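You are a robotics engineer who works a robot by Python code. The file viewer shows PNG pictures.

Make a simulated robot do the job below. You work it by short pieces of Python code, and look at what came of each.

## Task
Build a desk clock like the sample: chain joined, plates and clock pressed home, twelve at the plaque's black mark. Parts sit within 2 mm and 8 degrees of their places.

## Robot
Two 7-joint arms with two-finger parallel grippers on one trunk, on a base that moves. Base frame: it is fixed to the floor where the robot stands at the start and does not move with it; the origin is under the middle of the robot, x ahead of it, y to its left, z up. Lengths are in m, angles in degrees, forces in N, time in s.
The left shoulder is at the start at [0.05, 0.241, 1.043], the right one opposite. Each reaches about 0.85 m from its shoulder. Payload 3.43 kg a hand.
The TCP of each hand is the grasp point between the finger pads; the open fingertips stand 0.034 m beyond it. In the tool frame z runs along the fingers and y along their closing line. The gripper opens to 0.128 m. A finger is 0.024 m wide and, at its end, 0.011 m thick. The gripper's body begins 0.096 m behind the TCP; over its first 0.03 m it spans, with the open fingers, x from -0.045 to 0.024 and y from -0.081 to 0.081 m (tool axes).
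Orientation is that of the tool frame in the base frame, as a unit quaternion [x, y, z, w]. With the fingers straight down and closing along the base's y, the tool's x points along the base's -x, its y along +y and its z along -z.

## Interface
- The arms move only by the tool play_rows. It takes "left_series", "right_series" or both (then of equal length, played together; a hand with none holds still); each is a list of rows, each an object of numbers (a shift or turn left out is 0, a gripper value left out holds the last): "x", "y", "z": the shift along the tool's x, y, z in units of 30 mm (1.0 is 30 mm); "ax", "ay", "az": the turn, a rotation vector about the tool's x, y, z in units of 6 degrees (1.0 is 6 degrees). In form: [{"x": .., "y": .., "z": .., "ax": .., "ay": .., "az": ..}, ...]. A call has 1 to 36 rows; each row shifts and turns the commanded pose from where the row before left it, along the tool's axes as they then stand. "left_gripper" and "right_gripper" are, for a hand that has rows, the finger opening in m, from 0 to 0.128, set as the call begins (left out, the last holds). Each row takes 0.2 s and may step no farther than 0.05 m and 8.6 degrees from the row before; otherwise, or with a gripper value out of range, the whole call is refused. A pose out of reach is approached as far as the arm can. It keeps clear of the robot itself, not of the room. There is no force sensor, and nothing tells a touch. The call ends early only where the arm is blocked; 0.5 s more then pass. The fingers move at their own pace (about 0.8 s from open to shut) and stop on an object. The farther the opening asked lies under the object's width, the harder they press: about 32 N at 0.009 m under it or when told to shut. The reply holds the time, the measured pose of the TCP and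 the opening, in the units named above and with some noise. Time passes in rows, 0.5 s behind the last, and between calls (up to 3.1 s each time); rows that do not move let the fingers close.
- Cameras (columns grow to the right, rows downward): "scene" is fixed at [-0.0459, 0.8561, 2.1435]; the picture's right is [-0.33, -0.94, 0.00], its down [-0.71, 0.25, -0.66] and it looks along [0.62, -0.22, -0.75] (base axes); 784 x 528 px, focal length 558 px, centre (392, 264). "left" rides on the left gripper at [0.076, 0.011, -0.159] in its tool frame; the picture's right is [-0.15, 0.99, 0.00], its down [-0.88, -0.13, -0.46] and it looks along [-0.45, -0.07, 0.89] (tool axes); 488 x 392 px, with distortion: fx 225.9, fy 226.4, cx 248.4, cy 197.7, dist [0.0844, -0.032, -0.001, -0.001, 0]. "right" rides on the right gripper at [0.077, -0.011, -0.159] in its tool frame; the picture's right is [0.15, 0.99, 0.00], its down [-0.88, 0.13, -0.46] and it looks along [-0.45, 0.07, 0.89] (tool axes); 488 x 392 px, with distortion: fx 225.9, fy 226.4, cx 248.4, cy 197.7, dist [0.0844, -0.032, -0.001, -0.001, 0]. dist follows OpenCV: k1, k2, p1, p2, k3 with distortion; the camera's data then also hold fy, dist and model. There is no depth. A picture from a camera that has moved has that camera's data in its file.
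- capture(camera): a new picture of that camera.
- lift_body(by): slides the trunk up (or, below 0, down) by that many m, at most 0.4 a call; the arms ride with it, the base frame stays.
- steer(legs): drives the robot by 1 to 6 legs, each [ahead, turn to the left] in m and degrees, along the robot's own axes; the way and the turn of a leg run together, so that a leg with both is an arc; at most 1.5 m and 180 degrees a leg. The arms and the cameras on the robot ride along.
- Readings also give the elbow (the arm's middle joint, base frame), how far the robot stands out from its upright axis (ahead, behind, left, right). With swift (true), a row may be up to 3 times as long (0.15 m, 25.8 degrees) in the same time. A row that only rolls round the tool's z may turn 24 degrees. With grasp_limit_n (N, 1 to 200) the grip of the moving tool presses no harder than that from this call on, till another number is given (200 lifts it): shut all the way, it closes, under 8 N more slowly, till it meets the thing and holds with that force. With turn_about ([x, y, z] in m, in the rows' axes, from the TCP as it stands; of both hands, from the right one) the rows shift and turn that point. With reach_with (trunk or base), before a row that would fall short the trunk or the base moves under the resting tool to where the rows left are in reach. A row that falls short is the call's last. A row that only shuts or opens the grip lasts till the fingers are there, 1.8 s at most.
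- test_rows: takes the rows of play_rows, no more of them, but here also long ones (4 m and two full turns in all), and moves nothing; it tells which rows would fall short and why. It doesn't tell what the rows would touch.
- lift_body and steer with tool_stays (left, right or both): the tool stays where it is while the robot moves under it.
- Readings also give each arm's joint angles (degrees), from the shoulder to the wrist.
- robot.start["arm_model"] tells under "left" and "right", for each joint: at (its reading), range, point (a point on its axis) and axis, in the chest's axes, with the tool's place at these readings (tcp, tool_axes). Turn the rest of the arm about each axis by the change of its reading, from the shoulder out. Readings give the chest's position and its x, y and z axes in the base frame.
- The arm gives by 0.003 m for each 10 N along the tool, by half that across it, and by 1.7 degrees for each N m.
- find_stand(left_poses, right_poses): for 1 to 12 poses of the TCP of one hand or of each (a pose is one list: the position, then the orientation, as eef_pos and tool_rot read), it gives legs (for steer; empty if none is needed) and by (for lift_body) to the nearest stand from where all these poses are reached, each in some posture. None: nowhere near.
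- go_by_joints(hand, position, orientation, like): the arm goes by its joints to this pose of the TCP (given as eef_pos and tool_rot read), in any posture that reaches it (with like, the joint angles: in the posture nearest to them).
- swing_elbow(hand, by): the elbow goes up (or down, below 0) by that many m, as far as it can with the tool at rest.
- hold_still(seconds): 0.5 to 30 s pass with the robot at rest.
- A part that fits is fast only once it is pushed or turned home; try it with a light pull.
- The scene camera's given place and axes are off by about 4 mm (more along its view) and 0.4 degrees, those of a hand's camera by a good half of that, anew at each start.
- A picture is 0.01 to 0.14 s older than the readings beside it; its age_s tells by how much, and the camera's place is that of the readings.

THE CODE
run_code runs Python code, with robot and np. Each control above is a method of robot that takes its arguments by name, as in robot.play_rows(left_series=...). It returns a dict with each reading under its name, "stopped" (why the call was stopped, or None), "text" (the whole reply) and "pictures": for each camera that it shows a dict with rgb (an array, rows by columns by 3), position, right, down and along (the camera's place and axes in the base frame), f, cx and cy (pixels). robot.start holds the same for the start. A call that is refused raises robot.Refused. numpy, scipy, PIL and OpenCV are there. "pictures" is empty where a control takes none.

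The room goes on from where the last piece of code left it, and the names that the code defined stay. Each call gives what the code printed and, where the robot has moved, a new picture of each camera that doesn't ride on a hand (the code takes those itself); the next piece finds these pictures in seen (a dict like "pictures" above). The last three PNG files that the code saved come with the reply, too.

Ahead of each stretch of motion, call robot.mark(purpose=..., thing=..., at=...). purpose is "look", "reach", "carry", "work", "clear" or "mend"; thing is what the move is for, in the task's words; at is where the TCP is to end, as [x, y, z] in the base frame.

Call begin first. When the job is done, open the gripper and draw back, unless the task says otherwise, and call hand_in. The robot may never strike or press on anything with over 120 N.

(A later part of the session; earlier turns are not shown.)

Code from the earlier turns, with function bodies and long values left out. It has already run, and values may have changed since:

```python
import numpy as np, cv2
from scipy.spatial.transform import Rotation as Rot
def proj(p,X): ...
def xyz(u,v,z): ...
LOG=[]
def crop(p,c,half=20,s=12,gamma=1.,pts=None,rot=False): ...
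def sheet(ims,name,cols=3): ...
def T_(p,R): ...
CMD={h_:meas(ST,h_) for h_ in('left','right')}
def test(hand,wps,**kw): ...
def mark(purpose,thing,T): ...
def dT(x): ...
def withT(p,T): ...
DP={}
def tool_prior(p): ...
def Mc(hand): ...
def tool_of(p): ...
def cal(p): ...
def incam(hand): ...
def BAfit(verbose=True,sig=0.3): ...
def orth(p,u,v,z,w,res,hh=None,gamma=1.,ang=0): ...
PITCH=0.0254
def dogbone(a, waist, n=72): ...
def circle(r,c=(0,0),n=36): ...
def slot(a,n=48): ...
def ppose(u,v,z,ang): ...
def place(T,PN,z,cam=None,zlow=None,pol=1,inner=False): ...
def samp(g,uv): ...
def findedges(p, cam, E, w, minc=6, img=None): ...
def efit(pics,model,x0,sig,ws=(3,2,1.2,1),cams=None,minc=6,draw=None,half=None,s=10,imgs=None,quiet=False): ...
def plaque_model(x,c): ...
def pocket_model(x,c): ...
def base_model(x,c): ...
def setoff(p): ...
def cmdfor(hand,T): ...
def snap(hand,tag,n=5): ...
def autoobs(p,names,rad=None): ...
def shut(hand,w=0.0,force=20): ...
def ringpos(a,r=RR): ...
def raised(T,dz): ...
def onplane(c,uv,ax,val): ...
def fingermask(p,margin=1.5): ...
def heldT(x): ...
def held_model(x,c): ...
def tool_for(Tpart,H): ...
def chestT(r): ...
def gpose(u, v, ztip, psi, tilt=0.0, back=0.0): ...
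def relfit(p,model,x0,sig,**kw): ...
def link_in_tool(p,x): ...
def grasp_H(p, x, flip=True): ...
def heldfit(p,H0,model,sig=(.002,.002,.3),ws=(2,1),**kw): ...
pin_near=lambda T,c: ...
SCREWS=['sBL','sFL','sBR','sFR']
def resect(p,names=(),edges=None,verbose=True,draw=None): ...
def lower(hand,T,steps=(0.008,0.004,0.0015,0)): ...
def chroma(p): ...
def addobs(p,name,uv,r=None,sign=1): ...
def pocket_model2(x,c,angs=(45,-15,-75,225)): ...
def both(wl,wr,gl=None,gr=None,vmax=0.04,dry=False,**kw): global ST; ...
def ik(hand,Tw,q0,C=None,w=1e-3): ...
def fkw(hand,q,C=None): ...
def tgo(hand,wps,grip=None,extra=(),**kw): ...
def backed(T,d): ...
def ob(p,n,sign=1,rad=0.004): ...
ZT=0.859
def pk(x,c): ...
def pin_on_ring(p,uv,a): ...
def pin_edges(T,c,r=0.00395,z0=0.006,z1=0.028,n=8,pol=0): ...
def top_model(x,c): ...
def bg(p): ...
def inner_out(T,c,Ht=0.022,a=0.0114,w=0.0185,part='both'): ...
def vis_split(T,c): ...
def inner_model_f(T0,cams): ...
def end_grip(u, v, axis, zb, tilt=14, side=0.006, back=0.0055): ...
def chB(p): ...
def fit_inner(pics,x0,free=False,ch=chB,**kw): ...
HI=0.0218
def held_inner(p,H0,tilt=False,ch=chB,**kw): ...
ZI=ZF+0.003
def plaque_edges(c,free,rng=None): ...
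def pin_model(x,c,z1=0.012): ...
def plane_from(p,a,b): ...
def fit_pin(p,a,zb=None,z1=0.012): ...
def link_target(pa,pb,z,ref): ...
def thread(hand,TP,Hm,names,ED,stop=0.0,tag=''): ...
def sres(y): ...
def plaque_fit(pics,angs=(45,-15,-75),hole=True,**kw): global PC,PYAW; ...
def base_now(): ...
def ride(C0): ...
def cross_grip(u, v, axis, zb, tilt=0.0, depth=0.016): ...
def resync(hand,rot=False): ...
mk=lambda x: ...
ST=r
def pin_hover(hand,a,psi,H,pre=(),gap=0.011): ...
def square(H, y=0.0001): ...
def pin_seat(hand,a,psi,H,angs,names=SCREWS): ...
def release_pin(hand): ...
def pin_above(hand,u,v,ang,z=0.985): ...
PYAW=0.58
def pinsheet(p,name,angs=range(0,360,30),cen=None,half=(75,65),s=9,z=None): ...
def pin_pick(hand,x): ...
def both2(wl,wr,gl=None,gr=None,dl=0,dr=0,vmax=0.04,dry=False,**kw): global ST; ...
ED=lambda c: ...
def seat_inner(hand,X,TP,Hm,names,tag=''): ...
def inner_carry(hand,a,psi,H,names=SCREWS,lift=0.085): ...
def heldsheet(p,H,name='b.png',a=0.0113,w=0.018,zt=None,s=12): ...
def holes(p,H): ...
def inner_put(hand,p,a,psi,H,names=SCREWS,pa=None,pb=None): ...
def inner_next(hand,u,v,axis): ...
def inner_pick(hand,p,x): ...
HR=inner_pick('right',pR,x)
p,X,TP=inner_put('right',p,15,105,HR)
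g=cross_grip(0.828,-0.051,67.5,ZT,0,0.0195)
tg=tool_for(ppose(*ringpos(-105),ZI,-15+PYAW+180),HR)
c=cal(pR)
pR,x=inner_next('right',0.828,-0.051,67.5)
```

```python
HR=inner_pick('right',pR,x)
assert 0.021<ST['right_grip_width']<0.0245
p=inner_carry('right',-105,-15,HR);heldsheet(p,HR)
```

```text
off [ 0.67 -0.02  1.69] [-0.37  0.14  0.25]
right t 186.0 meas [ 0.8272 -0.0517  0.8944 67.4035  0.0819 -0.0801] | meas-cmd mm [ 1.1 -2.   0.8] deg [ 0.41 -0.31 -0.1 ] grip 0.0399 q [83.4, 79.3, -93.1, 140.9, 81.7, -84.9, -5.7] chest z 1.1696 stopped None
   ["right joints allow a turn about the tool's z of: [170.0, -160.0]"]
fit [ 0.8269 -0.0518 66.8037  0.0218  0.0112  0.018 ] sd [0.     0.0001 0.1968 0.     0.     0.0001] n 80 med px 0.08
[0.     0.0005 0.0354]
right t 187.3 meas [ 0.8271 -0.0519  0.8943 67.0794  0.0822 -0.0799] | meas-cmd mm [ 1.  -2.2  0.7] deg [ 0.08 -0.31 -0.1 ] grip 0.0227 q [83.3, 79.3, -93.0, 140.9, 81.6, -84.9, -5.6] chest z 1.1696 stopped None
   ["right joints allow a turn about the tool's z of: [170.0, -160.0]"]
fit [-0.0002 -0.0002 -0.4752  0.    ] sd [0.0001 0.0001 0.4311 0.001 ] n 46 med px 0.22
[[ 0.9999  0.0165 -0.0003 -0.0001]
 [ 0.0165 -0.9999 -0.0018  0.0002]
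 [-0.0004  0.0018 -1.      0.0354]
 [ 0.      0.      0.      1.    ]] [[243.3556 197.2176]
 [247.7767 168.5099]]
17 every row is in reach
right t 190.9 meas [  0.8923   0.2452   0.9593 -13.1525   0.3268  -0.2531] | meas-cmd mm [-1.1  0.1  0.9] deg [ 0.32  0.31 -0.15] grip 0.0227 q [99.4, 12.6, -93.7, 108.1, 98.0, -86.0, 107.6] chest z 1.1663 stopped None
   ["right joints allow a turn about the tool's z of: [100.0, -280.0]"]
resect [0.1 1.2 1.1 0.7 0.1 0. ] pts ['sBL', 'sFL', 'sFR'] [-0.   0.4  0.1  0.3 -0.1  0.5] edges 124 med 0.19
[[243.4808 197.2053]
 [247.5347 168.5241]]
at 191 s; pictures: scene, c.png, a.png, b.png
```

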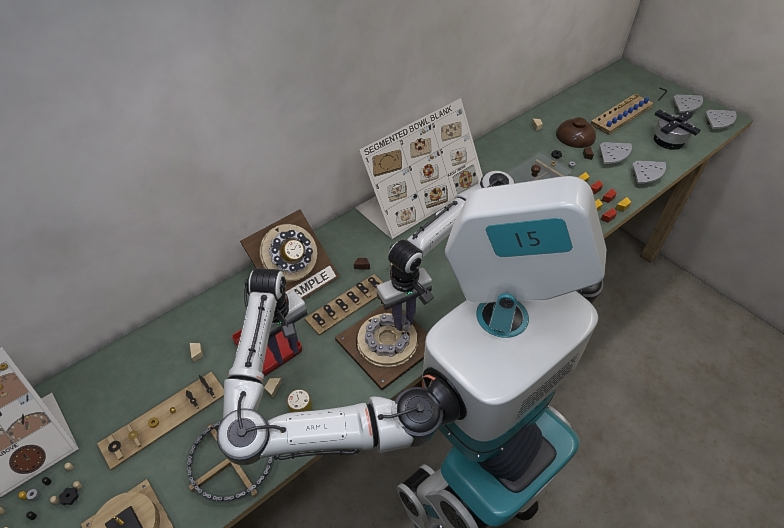

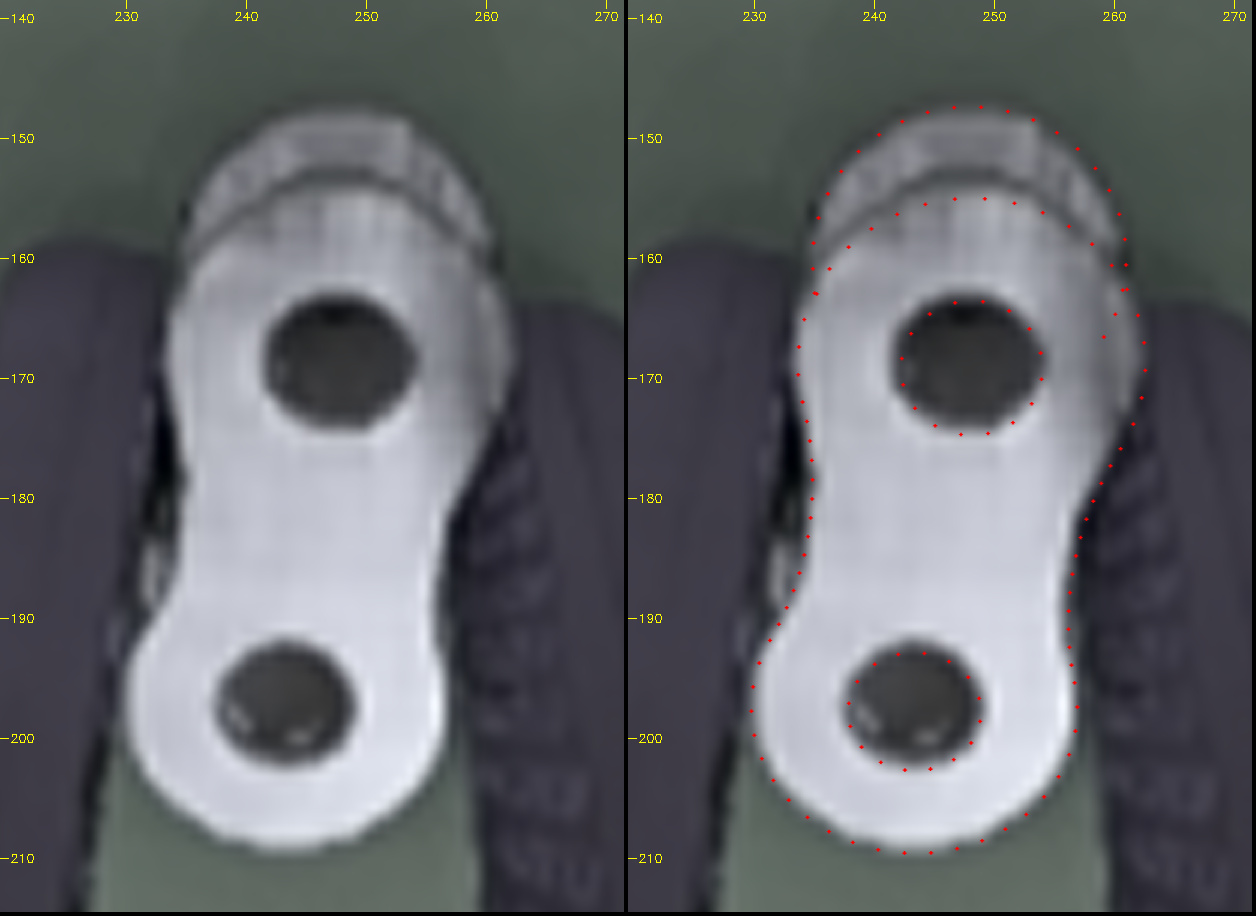

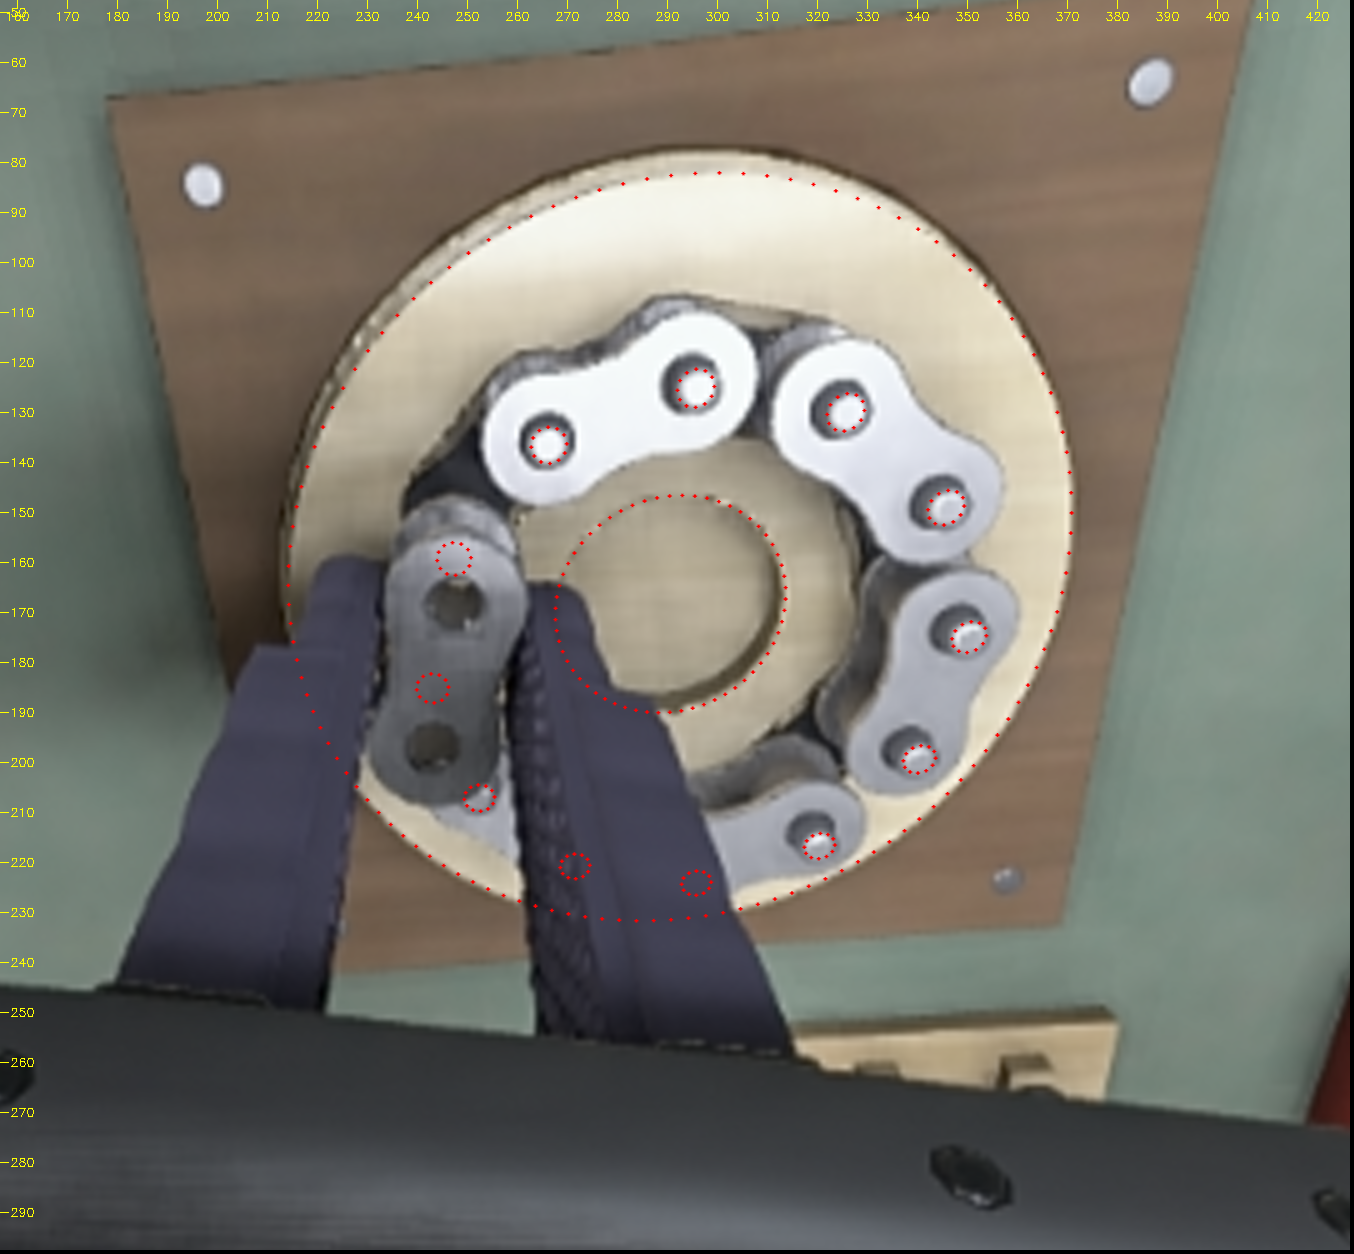

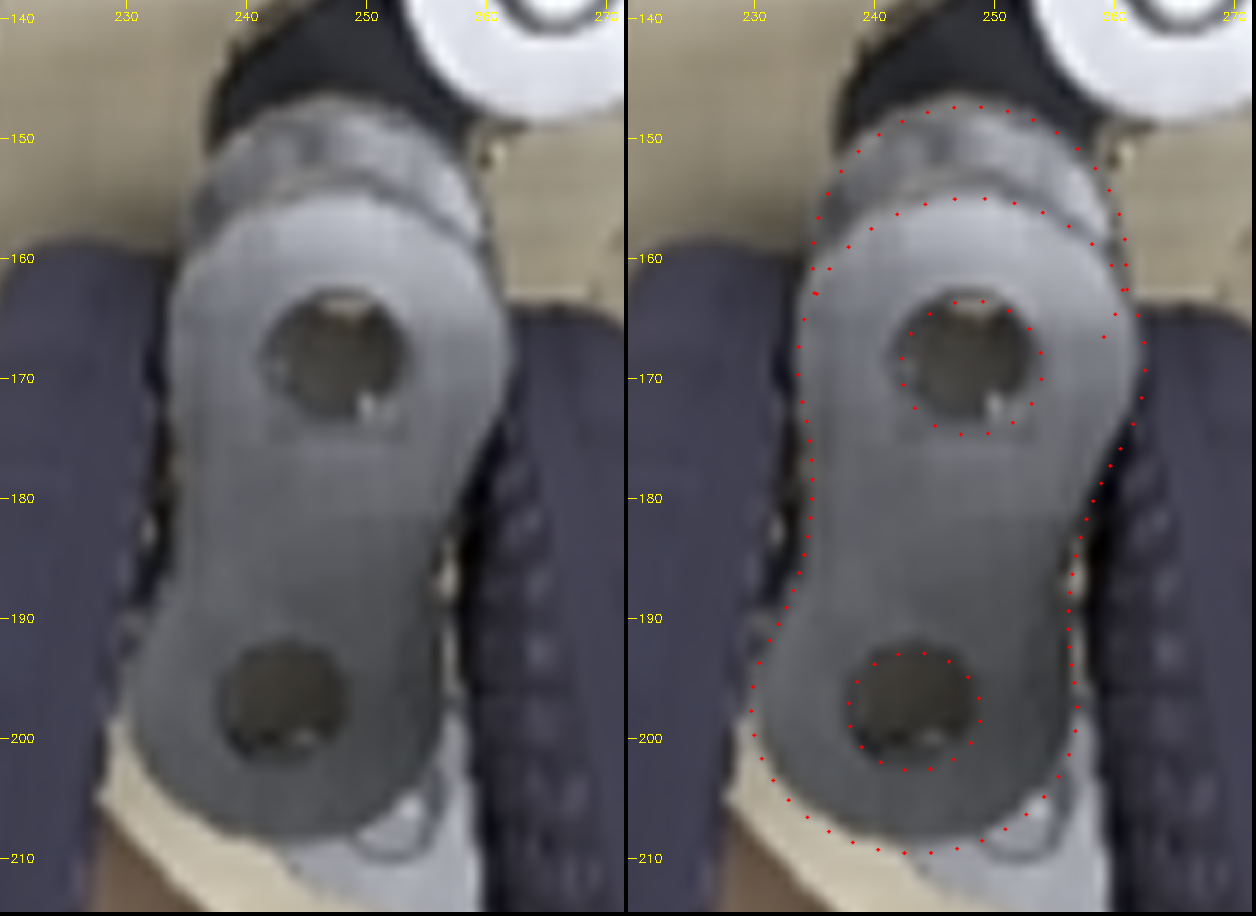

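```python
HR=HR@T_([0,0,0],Rot.from_euler('z',0.0145).as_matrix());print(np.round(HR,4))
p,X,TP=inner_put('right',p,-105,-15,HR)
```

```text
[[ 1.      0.002  -0.0003 -0.0001]
 [ 0.002  -1.     -0.0018  0.0002]
 [-0.0003  0.0018 -1.      0.0354]
 [ 0.      0.      0.      1.    ]]
off [-0.75  0.87  0.24] [-0.32 -0.24  0.24]
right t 192.2 meas [  0.8931   0.2435   0.9468 -14.5334  -0.1144   0.0068] | meas-cmd mm [-1.1 -0.7 -0.3] deg [ 0.01  0.18 -0.14] grip 0.0227 q [98.1, 13.1, -94.6, 108.2, 96.8, -85.0, 108.5] chest z 1.1662 stopped None
   ["right joints allow a turn about the tool's z of: [60.0, -280.0]"]
resect [-0.1  1.4  0.4  0.6  0.2  0.3] pts ['sBL', 'sFL', 'sFR'] [-0.1  0.4  0.2  0.4 -0.1  0.4] edges 128 med 0.17
part at [0.8938 0.2445 0.9115] target [0.8936 0.2452 0.8906] [[243.228  197.4753]
 [247.96   168.2229]]
right t 193.6 meas [  0.8941   0.244    0.9276 -14.5334  -0.1144   0.0068] | meas-cmd mm [ 0.  -0.8  1.6] deg [ 0.01  0.18 -0.14] grip 0.0227 q [96.1, 12.9, -96.3, 108.3, 94.3, -83.4, 108.8] chest z 1.1662 stopped None
   ["right joints allow a turn about the tool's z of: [60.0, -280.0]"]
resect [1.7 1.  1.  0.8 0.4 0.3] pts ['sBL', 'sFL', 'sFR'] [-0.1  0.5  0.3  0.3 -0.1  0.5] edges 124 med 0.22
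part at [0.8938 0.2447 0.8917] target [0.8936 0.2452 0.8906] [[247.5719 195.2312]
 [     nan      nan]]
at 194 s; pictures: scene, b.png, a.png
```

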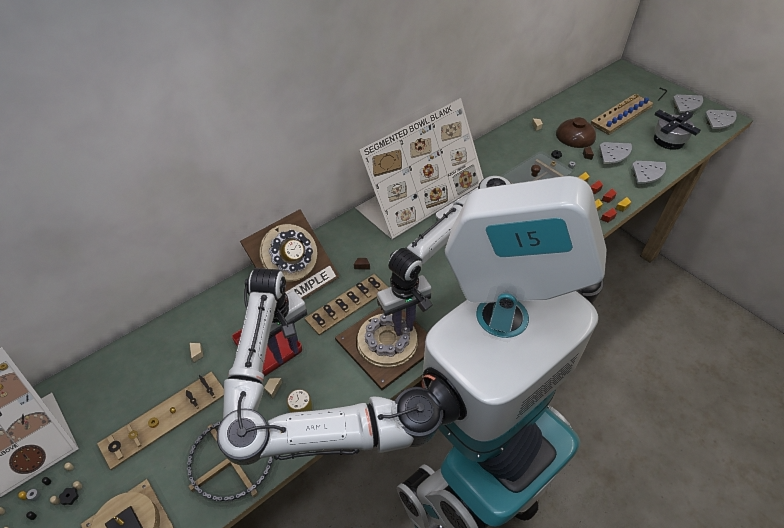

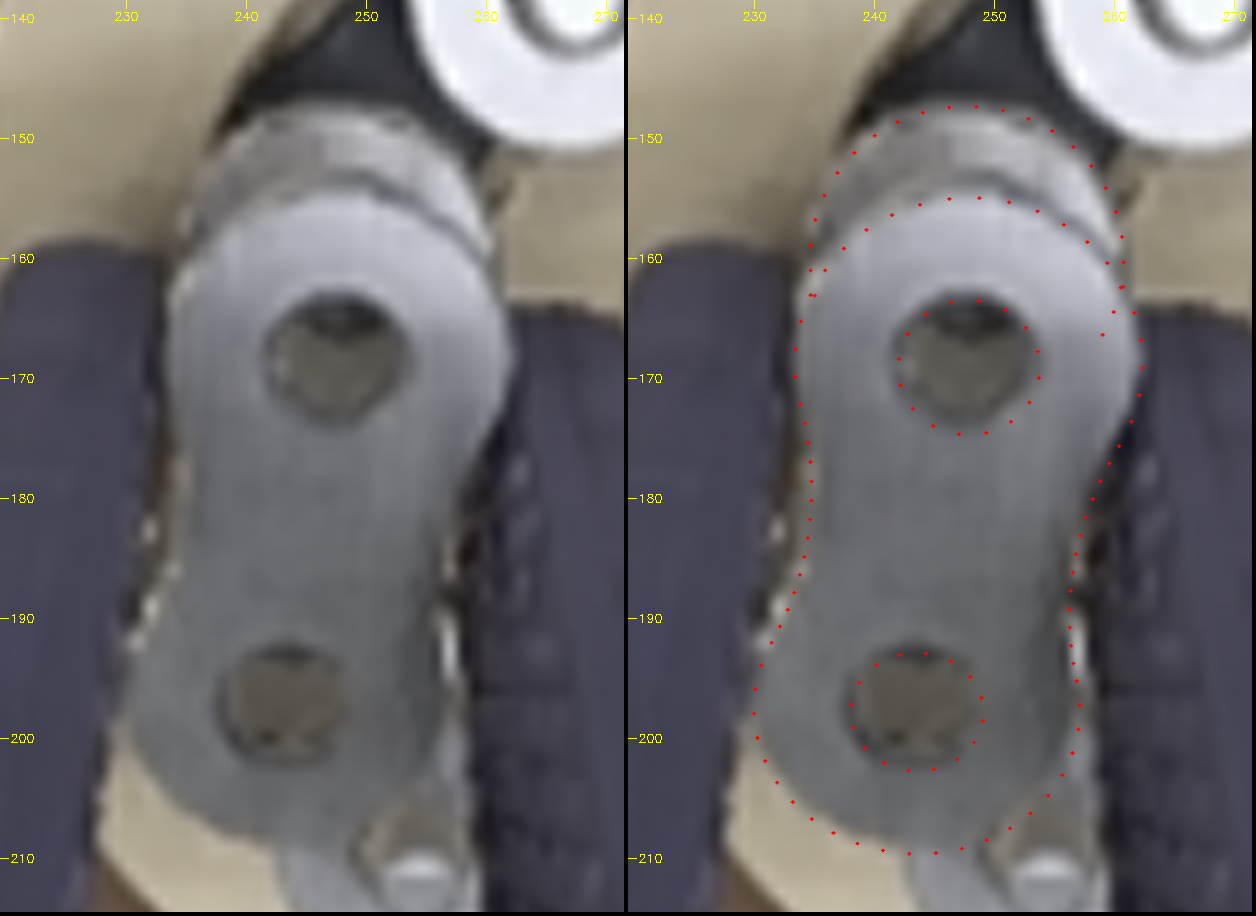

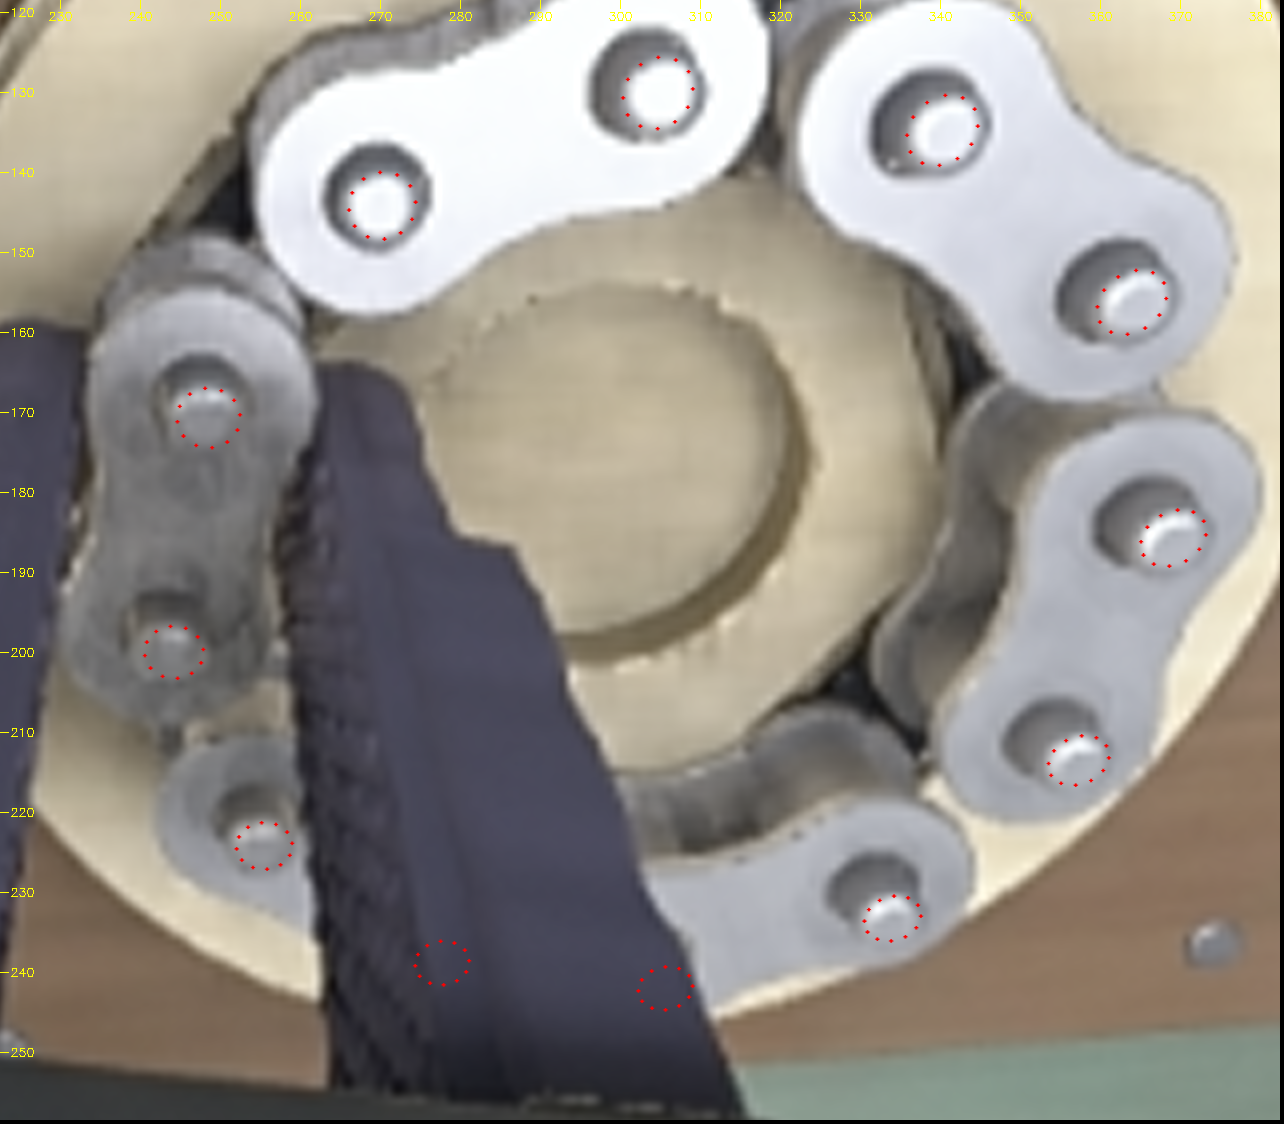

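```python
mark('clear','inner link',raised(CMD['right'],0.055));shut('right',0.034)
p0=snap('right','released',8);resect(p0,SCREWS,ED);pinsheet(p0,'a.png',half=(80,70),s=8)
PL=[(1.0815,0.391),(1.0864,0.3512),(1.0813,0.3112),(1.0815,0.2713),(1.0903,0.2307),(1.0845,0.1916)]
cand=[]
for q in LOG:
    try:
        c=cal(q)
    except Exception as e: continue
    for k,(u,v) in enumerate(PL):
        X=xyz(u,v,0.875);d=(X-c['position']);uv=proj(c,X)[0]
        if d@c['along']>0 and 25<uv[0]<463 and 20<uv[1]<225 and not(170<uv[0]<320 and uv[1]>150):
            cand.append((round(np.linalg.norm(d),3),q['id'],k,q['hand'],q.get('tag'),np.round(uv),round(np.degrees(np.arccos(-d[2]/np.linalg.norm(d))))))
cand.sort(key=lambda t:t[0])
for t in cand[:40]: print(t)
```

```text
right t 194.3 meas [  0.894    0.244    0.9275 -14.419   -0.1144   0.0069] | meas-cmd mm [-0.1 -0.7  1.5] deg [ 0.12  0.18 -0.14] grip 0.0343 q [96.1, 12.9, -96.3, 108.3, 94.3, -83.4, 108.8] chest z 1.1663 stopped None
   ["right joints allow a turn about the tool's z of: [60.0, -280.0]"]
fail 97 sBR [223.84   249.1531] None
resect [1.7 1.  1.3 0.6 0.4 0.2] pts ['sBL', 'sFL', 'sFR'] [-0.1  0.6  0.3  0.3 -0.2  0.5] edges 121 med 0.19
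(np.float64(0.219), 14, 2, 'right', 'hold p1', array([229., 130.]), 38)
(np.float64(0.22), 13, 2, 'right', 'at p1', array([224., 111.]), 38)
(np.float64(0.232), 89, 3, 'right', 'seat 15', array([103.,  63.]), 27)
(np.float64(0.232), 90, 3, 'right', 'released', array([103.,  63.]), 27)
(np.float64(0.241), 89, 2, 'right', 'seat 15', array([ 98., 115.]), 31)
(np.float64(0.241), 90, 2, 'right', 'released', array([ 98., 115.]), 31)
(np.float64(0.25), 88, 3, 'right', 'engage 15', array([117.,  65.]), 25)
(np.float64(0.255), 58, 5, 'right', 'released', array([67., 77.]), 34)
(np.float64(0.257), 57, 5, 'right', 'seat -15', array([66., 77.]), 34)
(np.float64(0.258), 89, 1, 'right', 'seat 15', array([ 86., 155.]), 37)
(np.float64(0.258), 90, 1, 'right', 'released', array([ 86., 156.]), 37)
(np.float64(0.259), 88, 2, 'right', 'engage 15', array([110., 112.]), 29)
(np.float64(0.26), 58, 4, 'right', 'released', array([ 83., 129.]), 35)
(np.float64(0.261), 57, 4, 'right', 'seat -15', array([ 82., 129.]), 35)
(np.float64(0.262), 58, 3, 'right', 'released', array([112., 172.]), 36)
(np.float64(0.262), 87, 3, 'right', 'hover inner 15', array([124.,  67.]), 24)
(np.float64(0.263), 57, 3, 'right', 'seat -15', array([111., 171.]), 36)
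(np.float64(0.266), 56, 5, 'right', 'hover -15', array([78., 78.]), 32)
(np.float64(0.27), 56, 4, 'right', 'hover -15', array([ 92., 127.]), 34)
(np.float64(0.27), 87, 2, 'right', 'hover inner 15', array([117., 112.]), 28)
(np.float64(0.272), 56, 3, 'right', 'hover -15', array([119., 168.]), 34)
(np.float64(0.275), 58, 2, 'right', 'released', array([127., 207.]), 39)
(np.float64(0.275), 88, 1, 'right', 'engage 15', array([ 99., 150.]), 35)
(np.float64(0.276), 57, 2, 'right', 'seat -15', array([127., 207.]), 39)
(np.float64(0.276), 89, 0, 'right', 'seat 15', array([ 87., 194.]), 42)
(np.float64(0.276), 90, 0, 'right', 'released', array([ 87., 194.]), 42)
(np.float64(0.279), 83, 5, 'right', 'released', array([ 88., 198.]), 43)
(np.float64(0.28), 82, 5, 'right', 'seat -45', array([ 89., 198.]), 43)
(np.float64(0.284), 56, 2, 'right', 'hover -15', array([133., 202.]), 38)
(np.float64(0.285), 87, 1, 'right', 'hover inner 15', array([106., 148.]), 33)
(np.float64(0.292), 88, 0, 'right', 'engage 15', array([ 99., 186.]), 39)
(np.float64(0.297), 81, 5, 'right', 'engage -45', array([101., 189.]), 40)
(np.float64(0.302), 87, 0, 'right', 'hover inner 15', array([106., 183.]), 38)
(np.float64(0.303), 68, 0, 'right', 'hover 45', array([365., 223.]), 42)
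(np.float64(0.303), 69, 0, 'right', 'hover45 again', array([364., 223.]), 42)
(np.float64(0.303), 81, 4, 'right', 'engage -45', array([127., 216.]), 41)
(np.float64(0.305), 5, 0, 'right', 'above p2', array([ 45., 128.]), 40)
(np.float64(0.306), 80, 5, 'right', 'hover inner -45', array([107., 185.]), 39)
(np.float64(0.311), 80, 4, 'right', 'hover inner -45', array([132., 211.]), 40)
(np.float64(0.313), 84, 5, 'right', 'over link', array([ 49., 212.]), 48)
at 194 s; pictures: scene, a.png
```

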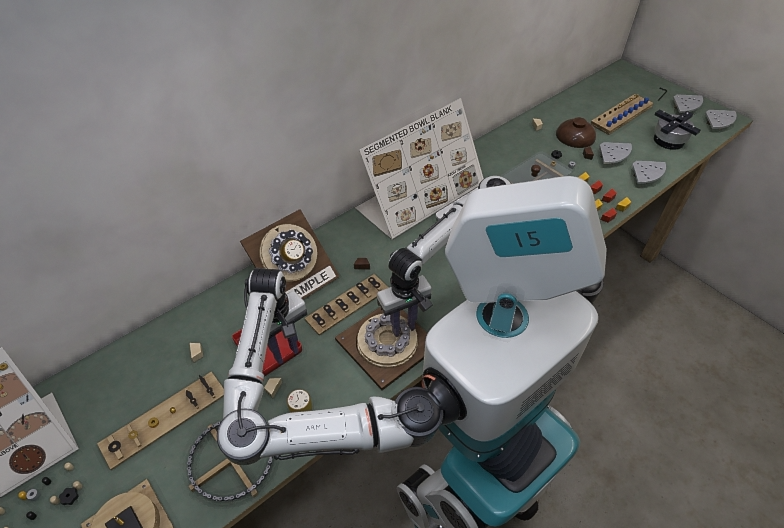

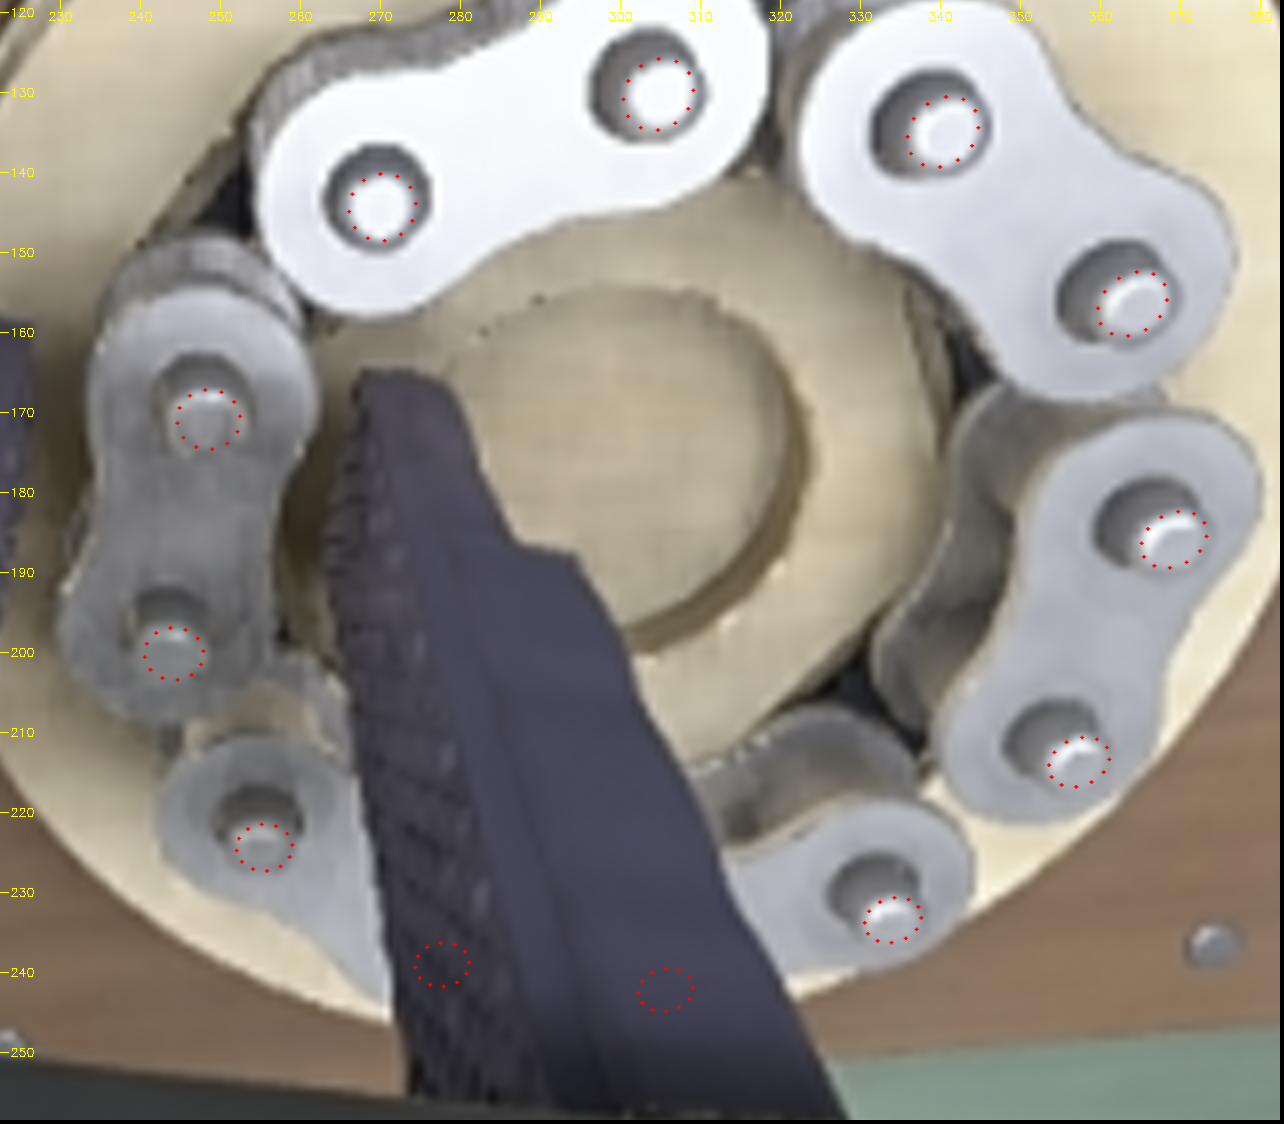

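```python
ims=[]
for i,k in [(14,2),(90,2),(58,4),(84,5)]:
    q=LOG[i];c=cal(q);ims.append(crop(q,proj(c,xyz(*PL[k],0.875))[0],(50,45),7,.8))
sheet(ims,'a.png',2)
def plate_model(T,c,a,w,th,rh,pol=1):
    out=[place(T,dogbone(a,w),th,c,0.,pol=pol)]
    for s in(-1,1):
        P_,N_=circle(rh,n=20)
        out.append(place(T@T_([s*PITCH/2,0,0],np.eye(3)),(P_,N_),th,c,0.,pol=-pol,inner=True))
    return np.vstack(out)
for k in (2,3):
    pics=[LOG[i] for i in (90,87,58,56,14) if not(i==14 and k==3)]
    x=efit(pics,lambda x,c:plate_model(ppose(*x[:4]),c,*x[4:8]),[*PL[k],0.873,0,0.010,0.016,0.003,0.0046],[.002,.002,.002,3,.0005,.001,.001,.0005],ws=(2,1.2,1),draw='b.png' if k==2 else None,half=36,s=9)
```

```text
fit [ 1.0818  0.3117  0.873  -0.1584  0.0103  0.0164  0.0016  0.0041] sd [0.0001 0.0001 0.0003 0.1107 0.0001 0.0001 0.0002 0.    ] n 388 med px 0.11
fit [ 1.0817  0.2716  0.873  -0.1914  0.0103  0.0162  0.0016  0.004 ] sd [0.0001 0.0001 0.0003 0.0926 0.     0.0001 0.0002 0.    ] n 387 med px 0.11
at 194 s; pictures: a.png, b.png
```

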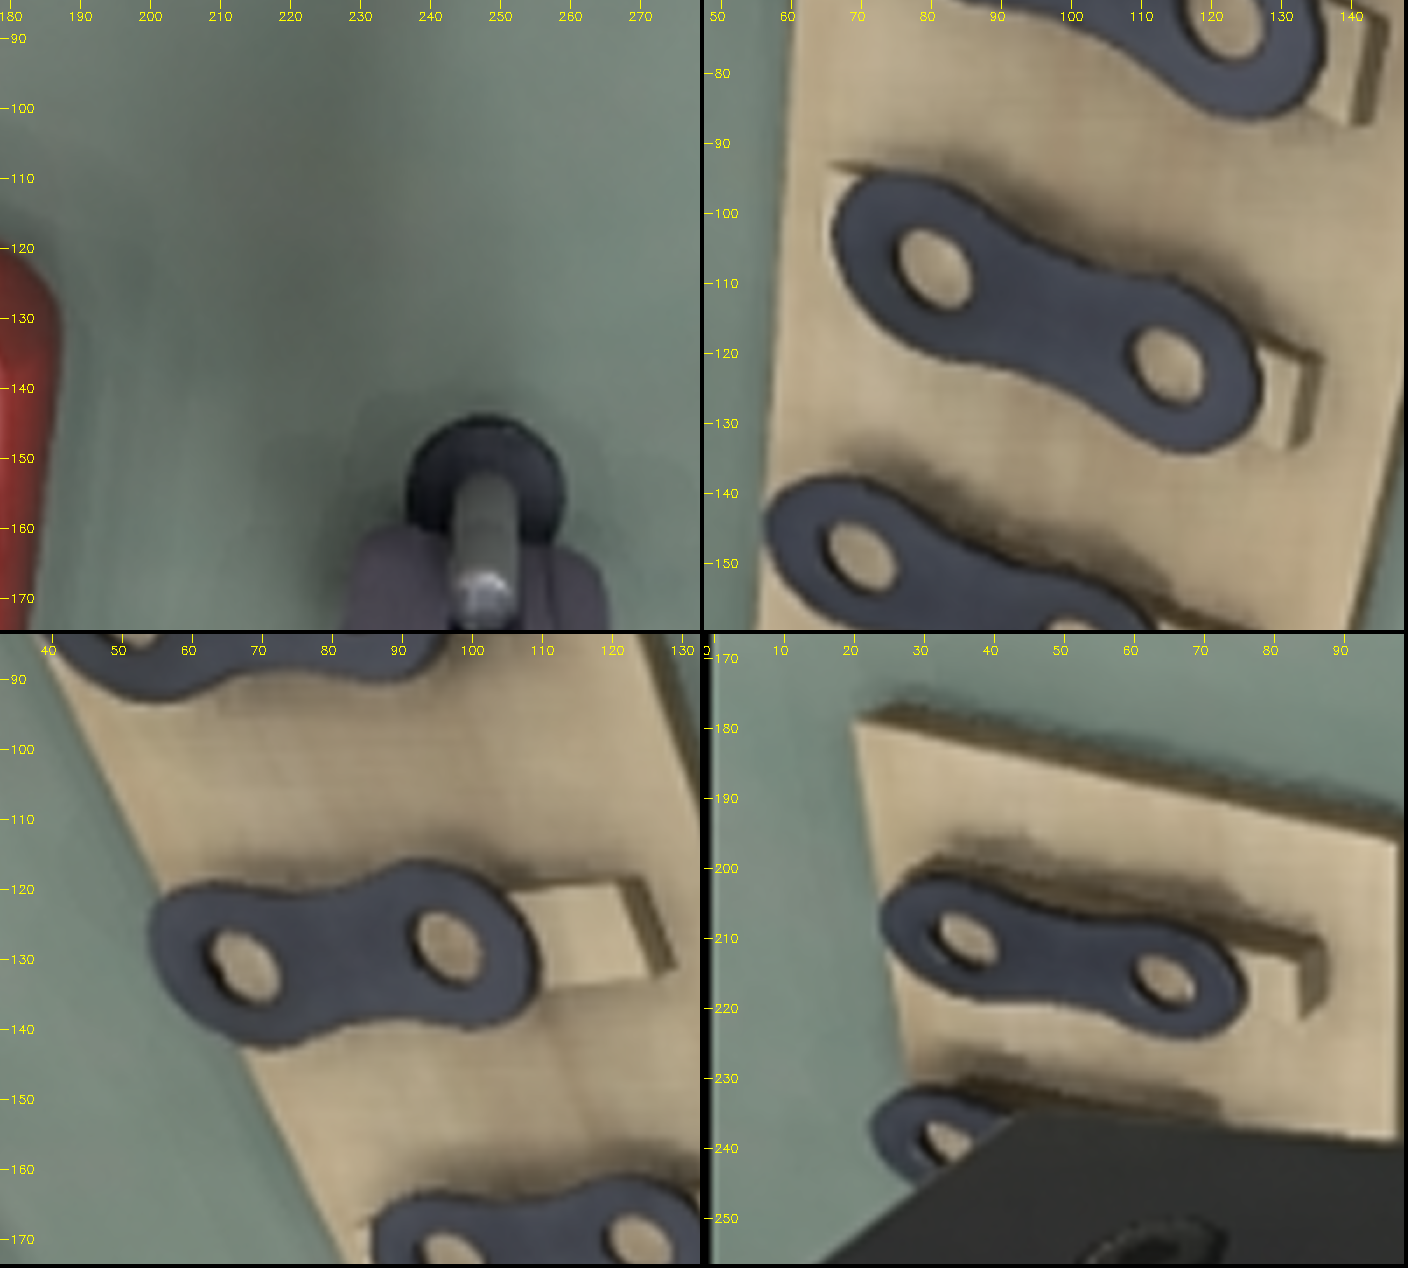

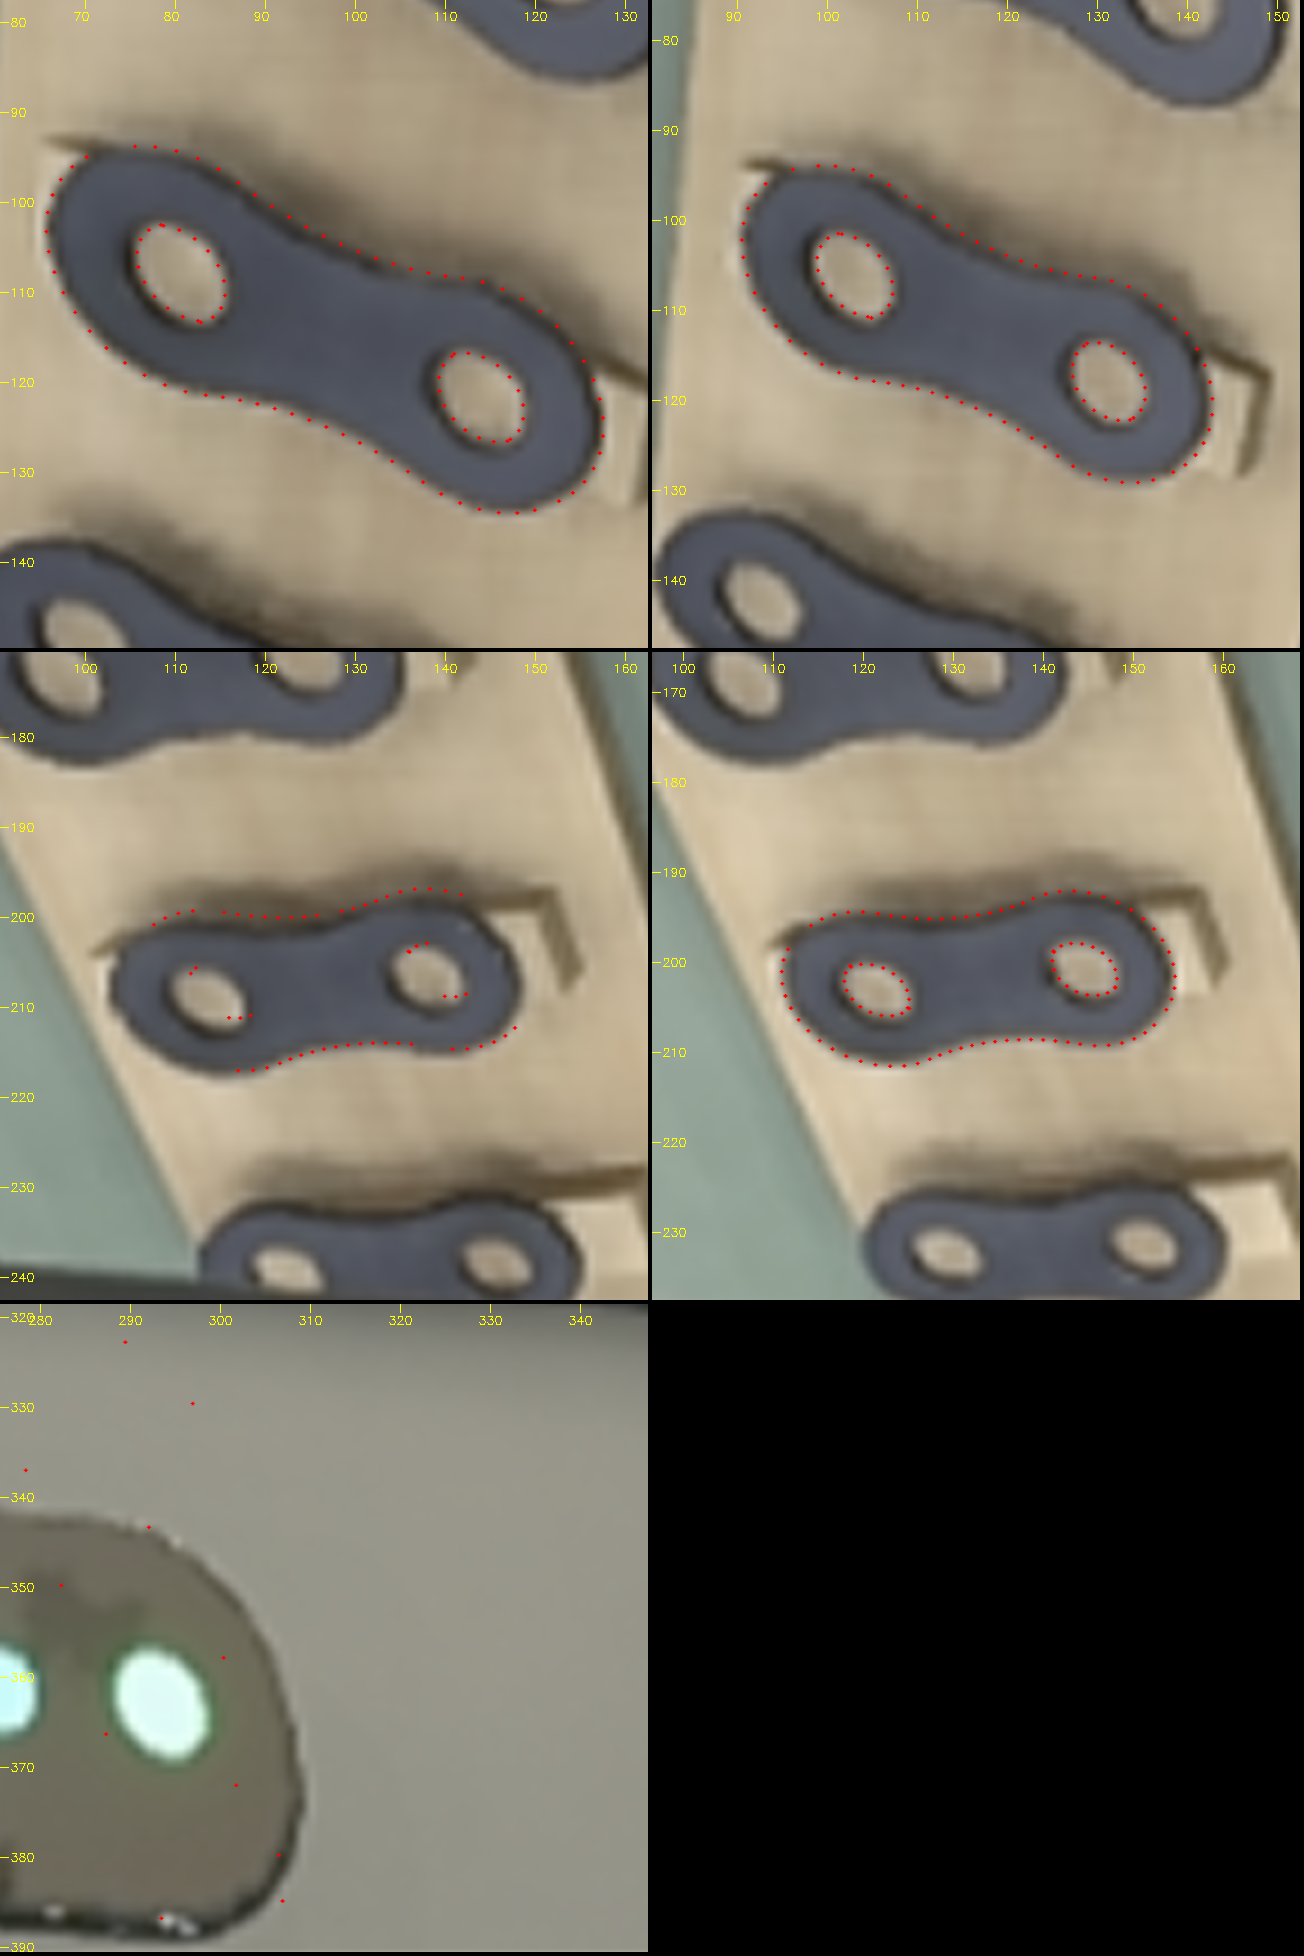

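```python
def vis(q,X,m=22):
    c=cal(q);uv=proj(c,X)[0];d=X-c['position']
    if 'mask' not in q: q['mask']=fingermask(q)
    return d@c['along']>0 and m<uv[0]<488-m and m<uv[1]<235 and not q['mask'][int(uv[1]),int(uv[0])]
good=[q for q in LOG if q['id'] in DP and q['id']>=45]
print([(q['id'],q['hand'][0]) for q in good])
PLX={}
for k in range(6):
    pics=[q for q in good if vis(q,xyz(*PL[k],0.875))]
    print(k,[q['id'] for q in pics])
    x=efit(pics,lambda x,c:plate_model(ppose(*x[:4]),c,*x[4:8]),[*PL[k],0.873,0,0.010,0.016,0.003,0.0043],[.002,.002,.002,3,.0005,.001,.001,.0005],ws=(2,1.2,1));PLX[k]=x
    print('   mid z %.4f'%(x[2]+x[6]/2))
for k in range(6):
    for hand in ('right','left'):
        g=gpose(*PL[k],0.872,0)
        try: print(k,hand,np.round(ik(hand,g)[0] if isinstance(ik(hand,g),tuple) else ik(hand,g),0))
        except Exception as e: print(k,hand,'ik',e)
```

```text
[(54, 'l'), (55, 'r'), (56, 'r'), (57, 'r'), (62, 'r'), (63, 'r'), (64, 'r'), (68, 'r'), (69, 'r'), (70, 'r'), (71, 'r'), (72, 'l'), (74, 'l'), (75, 'l'), (76, 'l'), (80, 'r'), (81, 'r'), (82, 'r'), (83, 'r'), (87, 'r'), (88, 'r'), (89, 'r'), (90, 'r'), (94, 'r'), (95, 'r'), (96, 'r'), (97, 'r')]
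0 [68, 69, 70, 71, 72, 74, 87, 88, 89, 90]
fit [ 1.0819  0.3914  0.8741 -0.1688  0.0102  0.0162  0.0018  0.004 ] sd [0.     0.     0.0001 0.0994 0.     0.0001 0.0001 0.    ] n 1082 med px 0.17
   mid z 0.8750
1 [56, 87, 88, 89, 90]
fit [ 1.0869  0.3519  0.8728 -4.1853  0.0103  0.0164  0.0018  0.0041] sd [0.0001 0.0001 0.0003 0.1073 0.     0.0001 0.0001 0.    ] n 548 med px 0.11
   mid z 0.8737
2 [54, 55, 56, 57, 87, 88, 89, 90]
fit [ 1.0809  0.311   0.875  -0.0821  0.0102  0.0164  0.0016  0.004 ] sd [0.0001 0.     0.0001 0.0907 0.     0.0001 0.0001 0.    ] n 868 med px 0.15
   mid z 0.8758
3 [55, 56, 57, 80, 81, 87, 88, 89, 90]
fit [ 1.0808  0.2713  0.875  -0.1356  0.0102  0.0161  0.0015  0.004 ] sd [0.0001 0.     0.0001 0.0681 0.     0.0001 0.0001 0.    ] n 990 med px 0.13
   mid z 0.8757
4 [55, 56, 57, 80, 81, 82, 83]
fit [1.0893 0.231  0.8749 0.4552 0.0102 0.0159 0.0018 0.004 ] sd [0.0001 0.     0.0002 0.0934 0.     0.0001 0.0001 0.    ] n 763 med px 0.12
   mid z 0.8758
5 [55, 56, 57, 80, 81, 82, 83]
fit [ 1.0832  0.192   0.8752 -0.1993  0.0102  0.0159  0.0017  0.004 ] sd [0.0001 0.     0.0002 0.0801 0.     0.0001 0.0001 0.    ] n 782 med px 0.13
   mid z 0.8760
0 right ik ik() missing 1 required positional argument: 'q0'
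0 left ik ik() missing 1 required positional argument: 'q0'
1 right ik ik() missing 1 required positional argument: 'q0'
1 left ik ik() missing 1 required positional argument: 'q0'
2 right ik ik() missing 1 required positional argument: 'q0'
2 left ik ik() missing 1 required positional argument: 'q0'
3 right ik ik() missing 1 required positional argument: 'q0'
3 left ik ik() missing 1 required positional argument: 'q0'
4 right ik ik() missing 1 required positional argument: 'q0'
4 left ik ik() missing 1 required positional argument: 'q0'
5 right ik ik() missing 1 required positional argument: 'q0'
5 left ik ik() missing 1 required positional argument: 'q0'
at 194 s; pictures: none, as the robot has not moved
```

```python
ZR=0.8743;TH=0.003;ZO=ZI+HI
def pm(T,c): return plate_model(T@T_([0,0,(TH-0.0017)/2],np.eye(3)),c,0.0102,0.0161,0.0017,0.004)
for k in range(6):
    pics=[q for q in good if vis(q,xyz(*PL[k],0.875))]
    x=efit(pics,lambda x,c:pm(ppose(x[0],x[1],ZR,x[2]),c),[*PL[k],PLX[k][3]],[.002,.002,3],ws=(2,1.2,1));PLX[k]=x
for k,a,psi in [(5,-75,15),(4,-15,75),(3,-135,-45)]:
    g=gpose(*PLX[k][:2],ZR-0.0008,PLX[k][2]);tg=gpose(*ringpos(a),ZO-0.012,psi)
    test('right',[raised(CMD['right'],0.06),raised(g,0.075),g,raised(g,0.075),raised(tg,0.05),tg])
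```

```text
fit [ 1.0815  0.3911 -0.068 ] sd [0.     0.     0.1431] n 1077 med px 0.27
fit [ 1.0859  0.3508 -4.1412] sd [0.     0.     0.1115] n 548 med px 0.14
fit [ 1.0809  0.311  -0.0725] sd [0.     0.     0.0899] n 868 med px 0.16
fit [ 1.0807  0.2712 -0.143 ] sd [0.     0.     0.0682] n 990 med px 0.13
fit [1.0893 0.231  0.4336] sd [0.    0.    0.092] n 763 med px 0.12
fit [ 1.0833  0.192  -0.2173] sd [0.     0.     0.0797] n 781 med px 0.13
18 every row is in reach
23 every row is in reach
19 every row is in reach
at 194 s; pictures: scene
```

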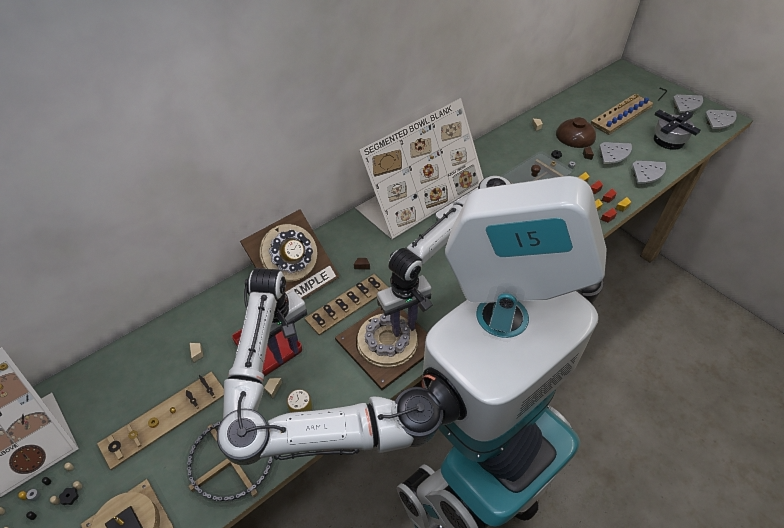

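```python
ONRACK=[0,1,2,3,4,5]
def plate_T(k): return ppose(PLX[k][0],PLX[k][1],ZR,PLX[k][2]+180)
def rack_edges(c): return np.vstack([pm(plate_T(k),c) for k in ONRACK])
def plate_above(hand,k,pre,grip=0.030,dl=0.0008):
    g=gpose(*PLX[k][:2],ZR-dl,PLX[k][2]);mark('reach','plate',g)
    tgo(hand,list(pre)+[raised(g,0.065),raised(g,0.014)],grip=grip,extra=[g])
    p=snap(hand,'over plate %d'%k,8);resect(p,SCREWS,rack_edges);c=cal(p)
    sheet([crop(p,(244,130),(243,130),3,.8,proj(c,rack_edges(c)[::2,:3]))],'a.png',1)
    x=efit([p],lambda x,c:pm(ppose(x[0],x[1],ZR,x[2]),c),PLX[k],[.002,.002,3],ws=(2,1.2,1),draw='b.png',half=36,s=10)
    print('vs stored',np.round((x-PLX[k])*[1000,1000,1],2));return p,x
pR,x=plate_above('right',5,[raised(CMD['right'],0.058)])
```

```text
10 every row is in reach
right t 196.7 meas [ 1.0827  0.1915  0.9217 -0.3211  0.0501 -0.359 ] | meas-cmd mm [-0.6 -0.5  0.2] deg [-0.1   0.05 -0.36] grip 0.0301 q [91.8, 11.2, -95.0, 68.4, 93.0, -86.6, 56.8] chest z 1.1686 stopped None
   ["right joints allow a turn about the tool's z of: [110.0, -220.0]"]
resect [ 0.7  1.1 -0.1 -0.4 -0.2 -0.1] pts ['sBR'] [-0.1 -0.5] edges 595 med 0.13
fit [ 1.0833  0.192  -0.244 ] sd [0.0001 0.     0.1989] n 112 med px 0.11
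vs stored [-0.04 -0.   -0.03]
at 197 s; pictures: scene, a.png, b.png
```

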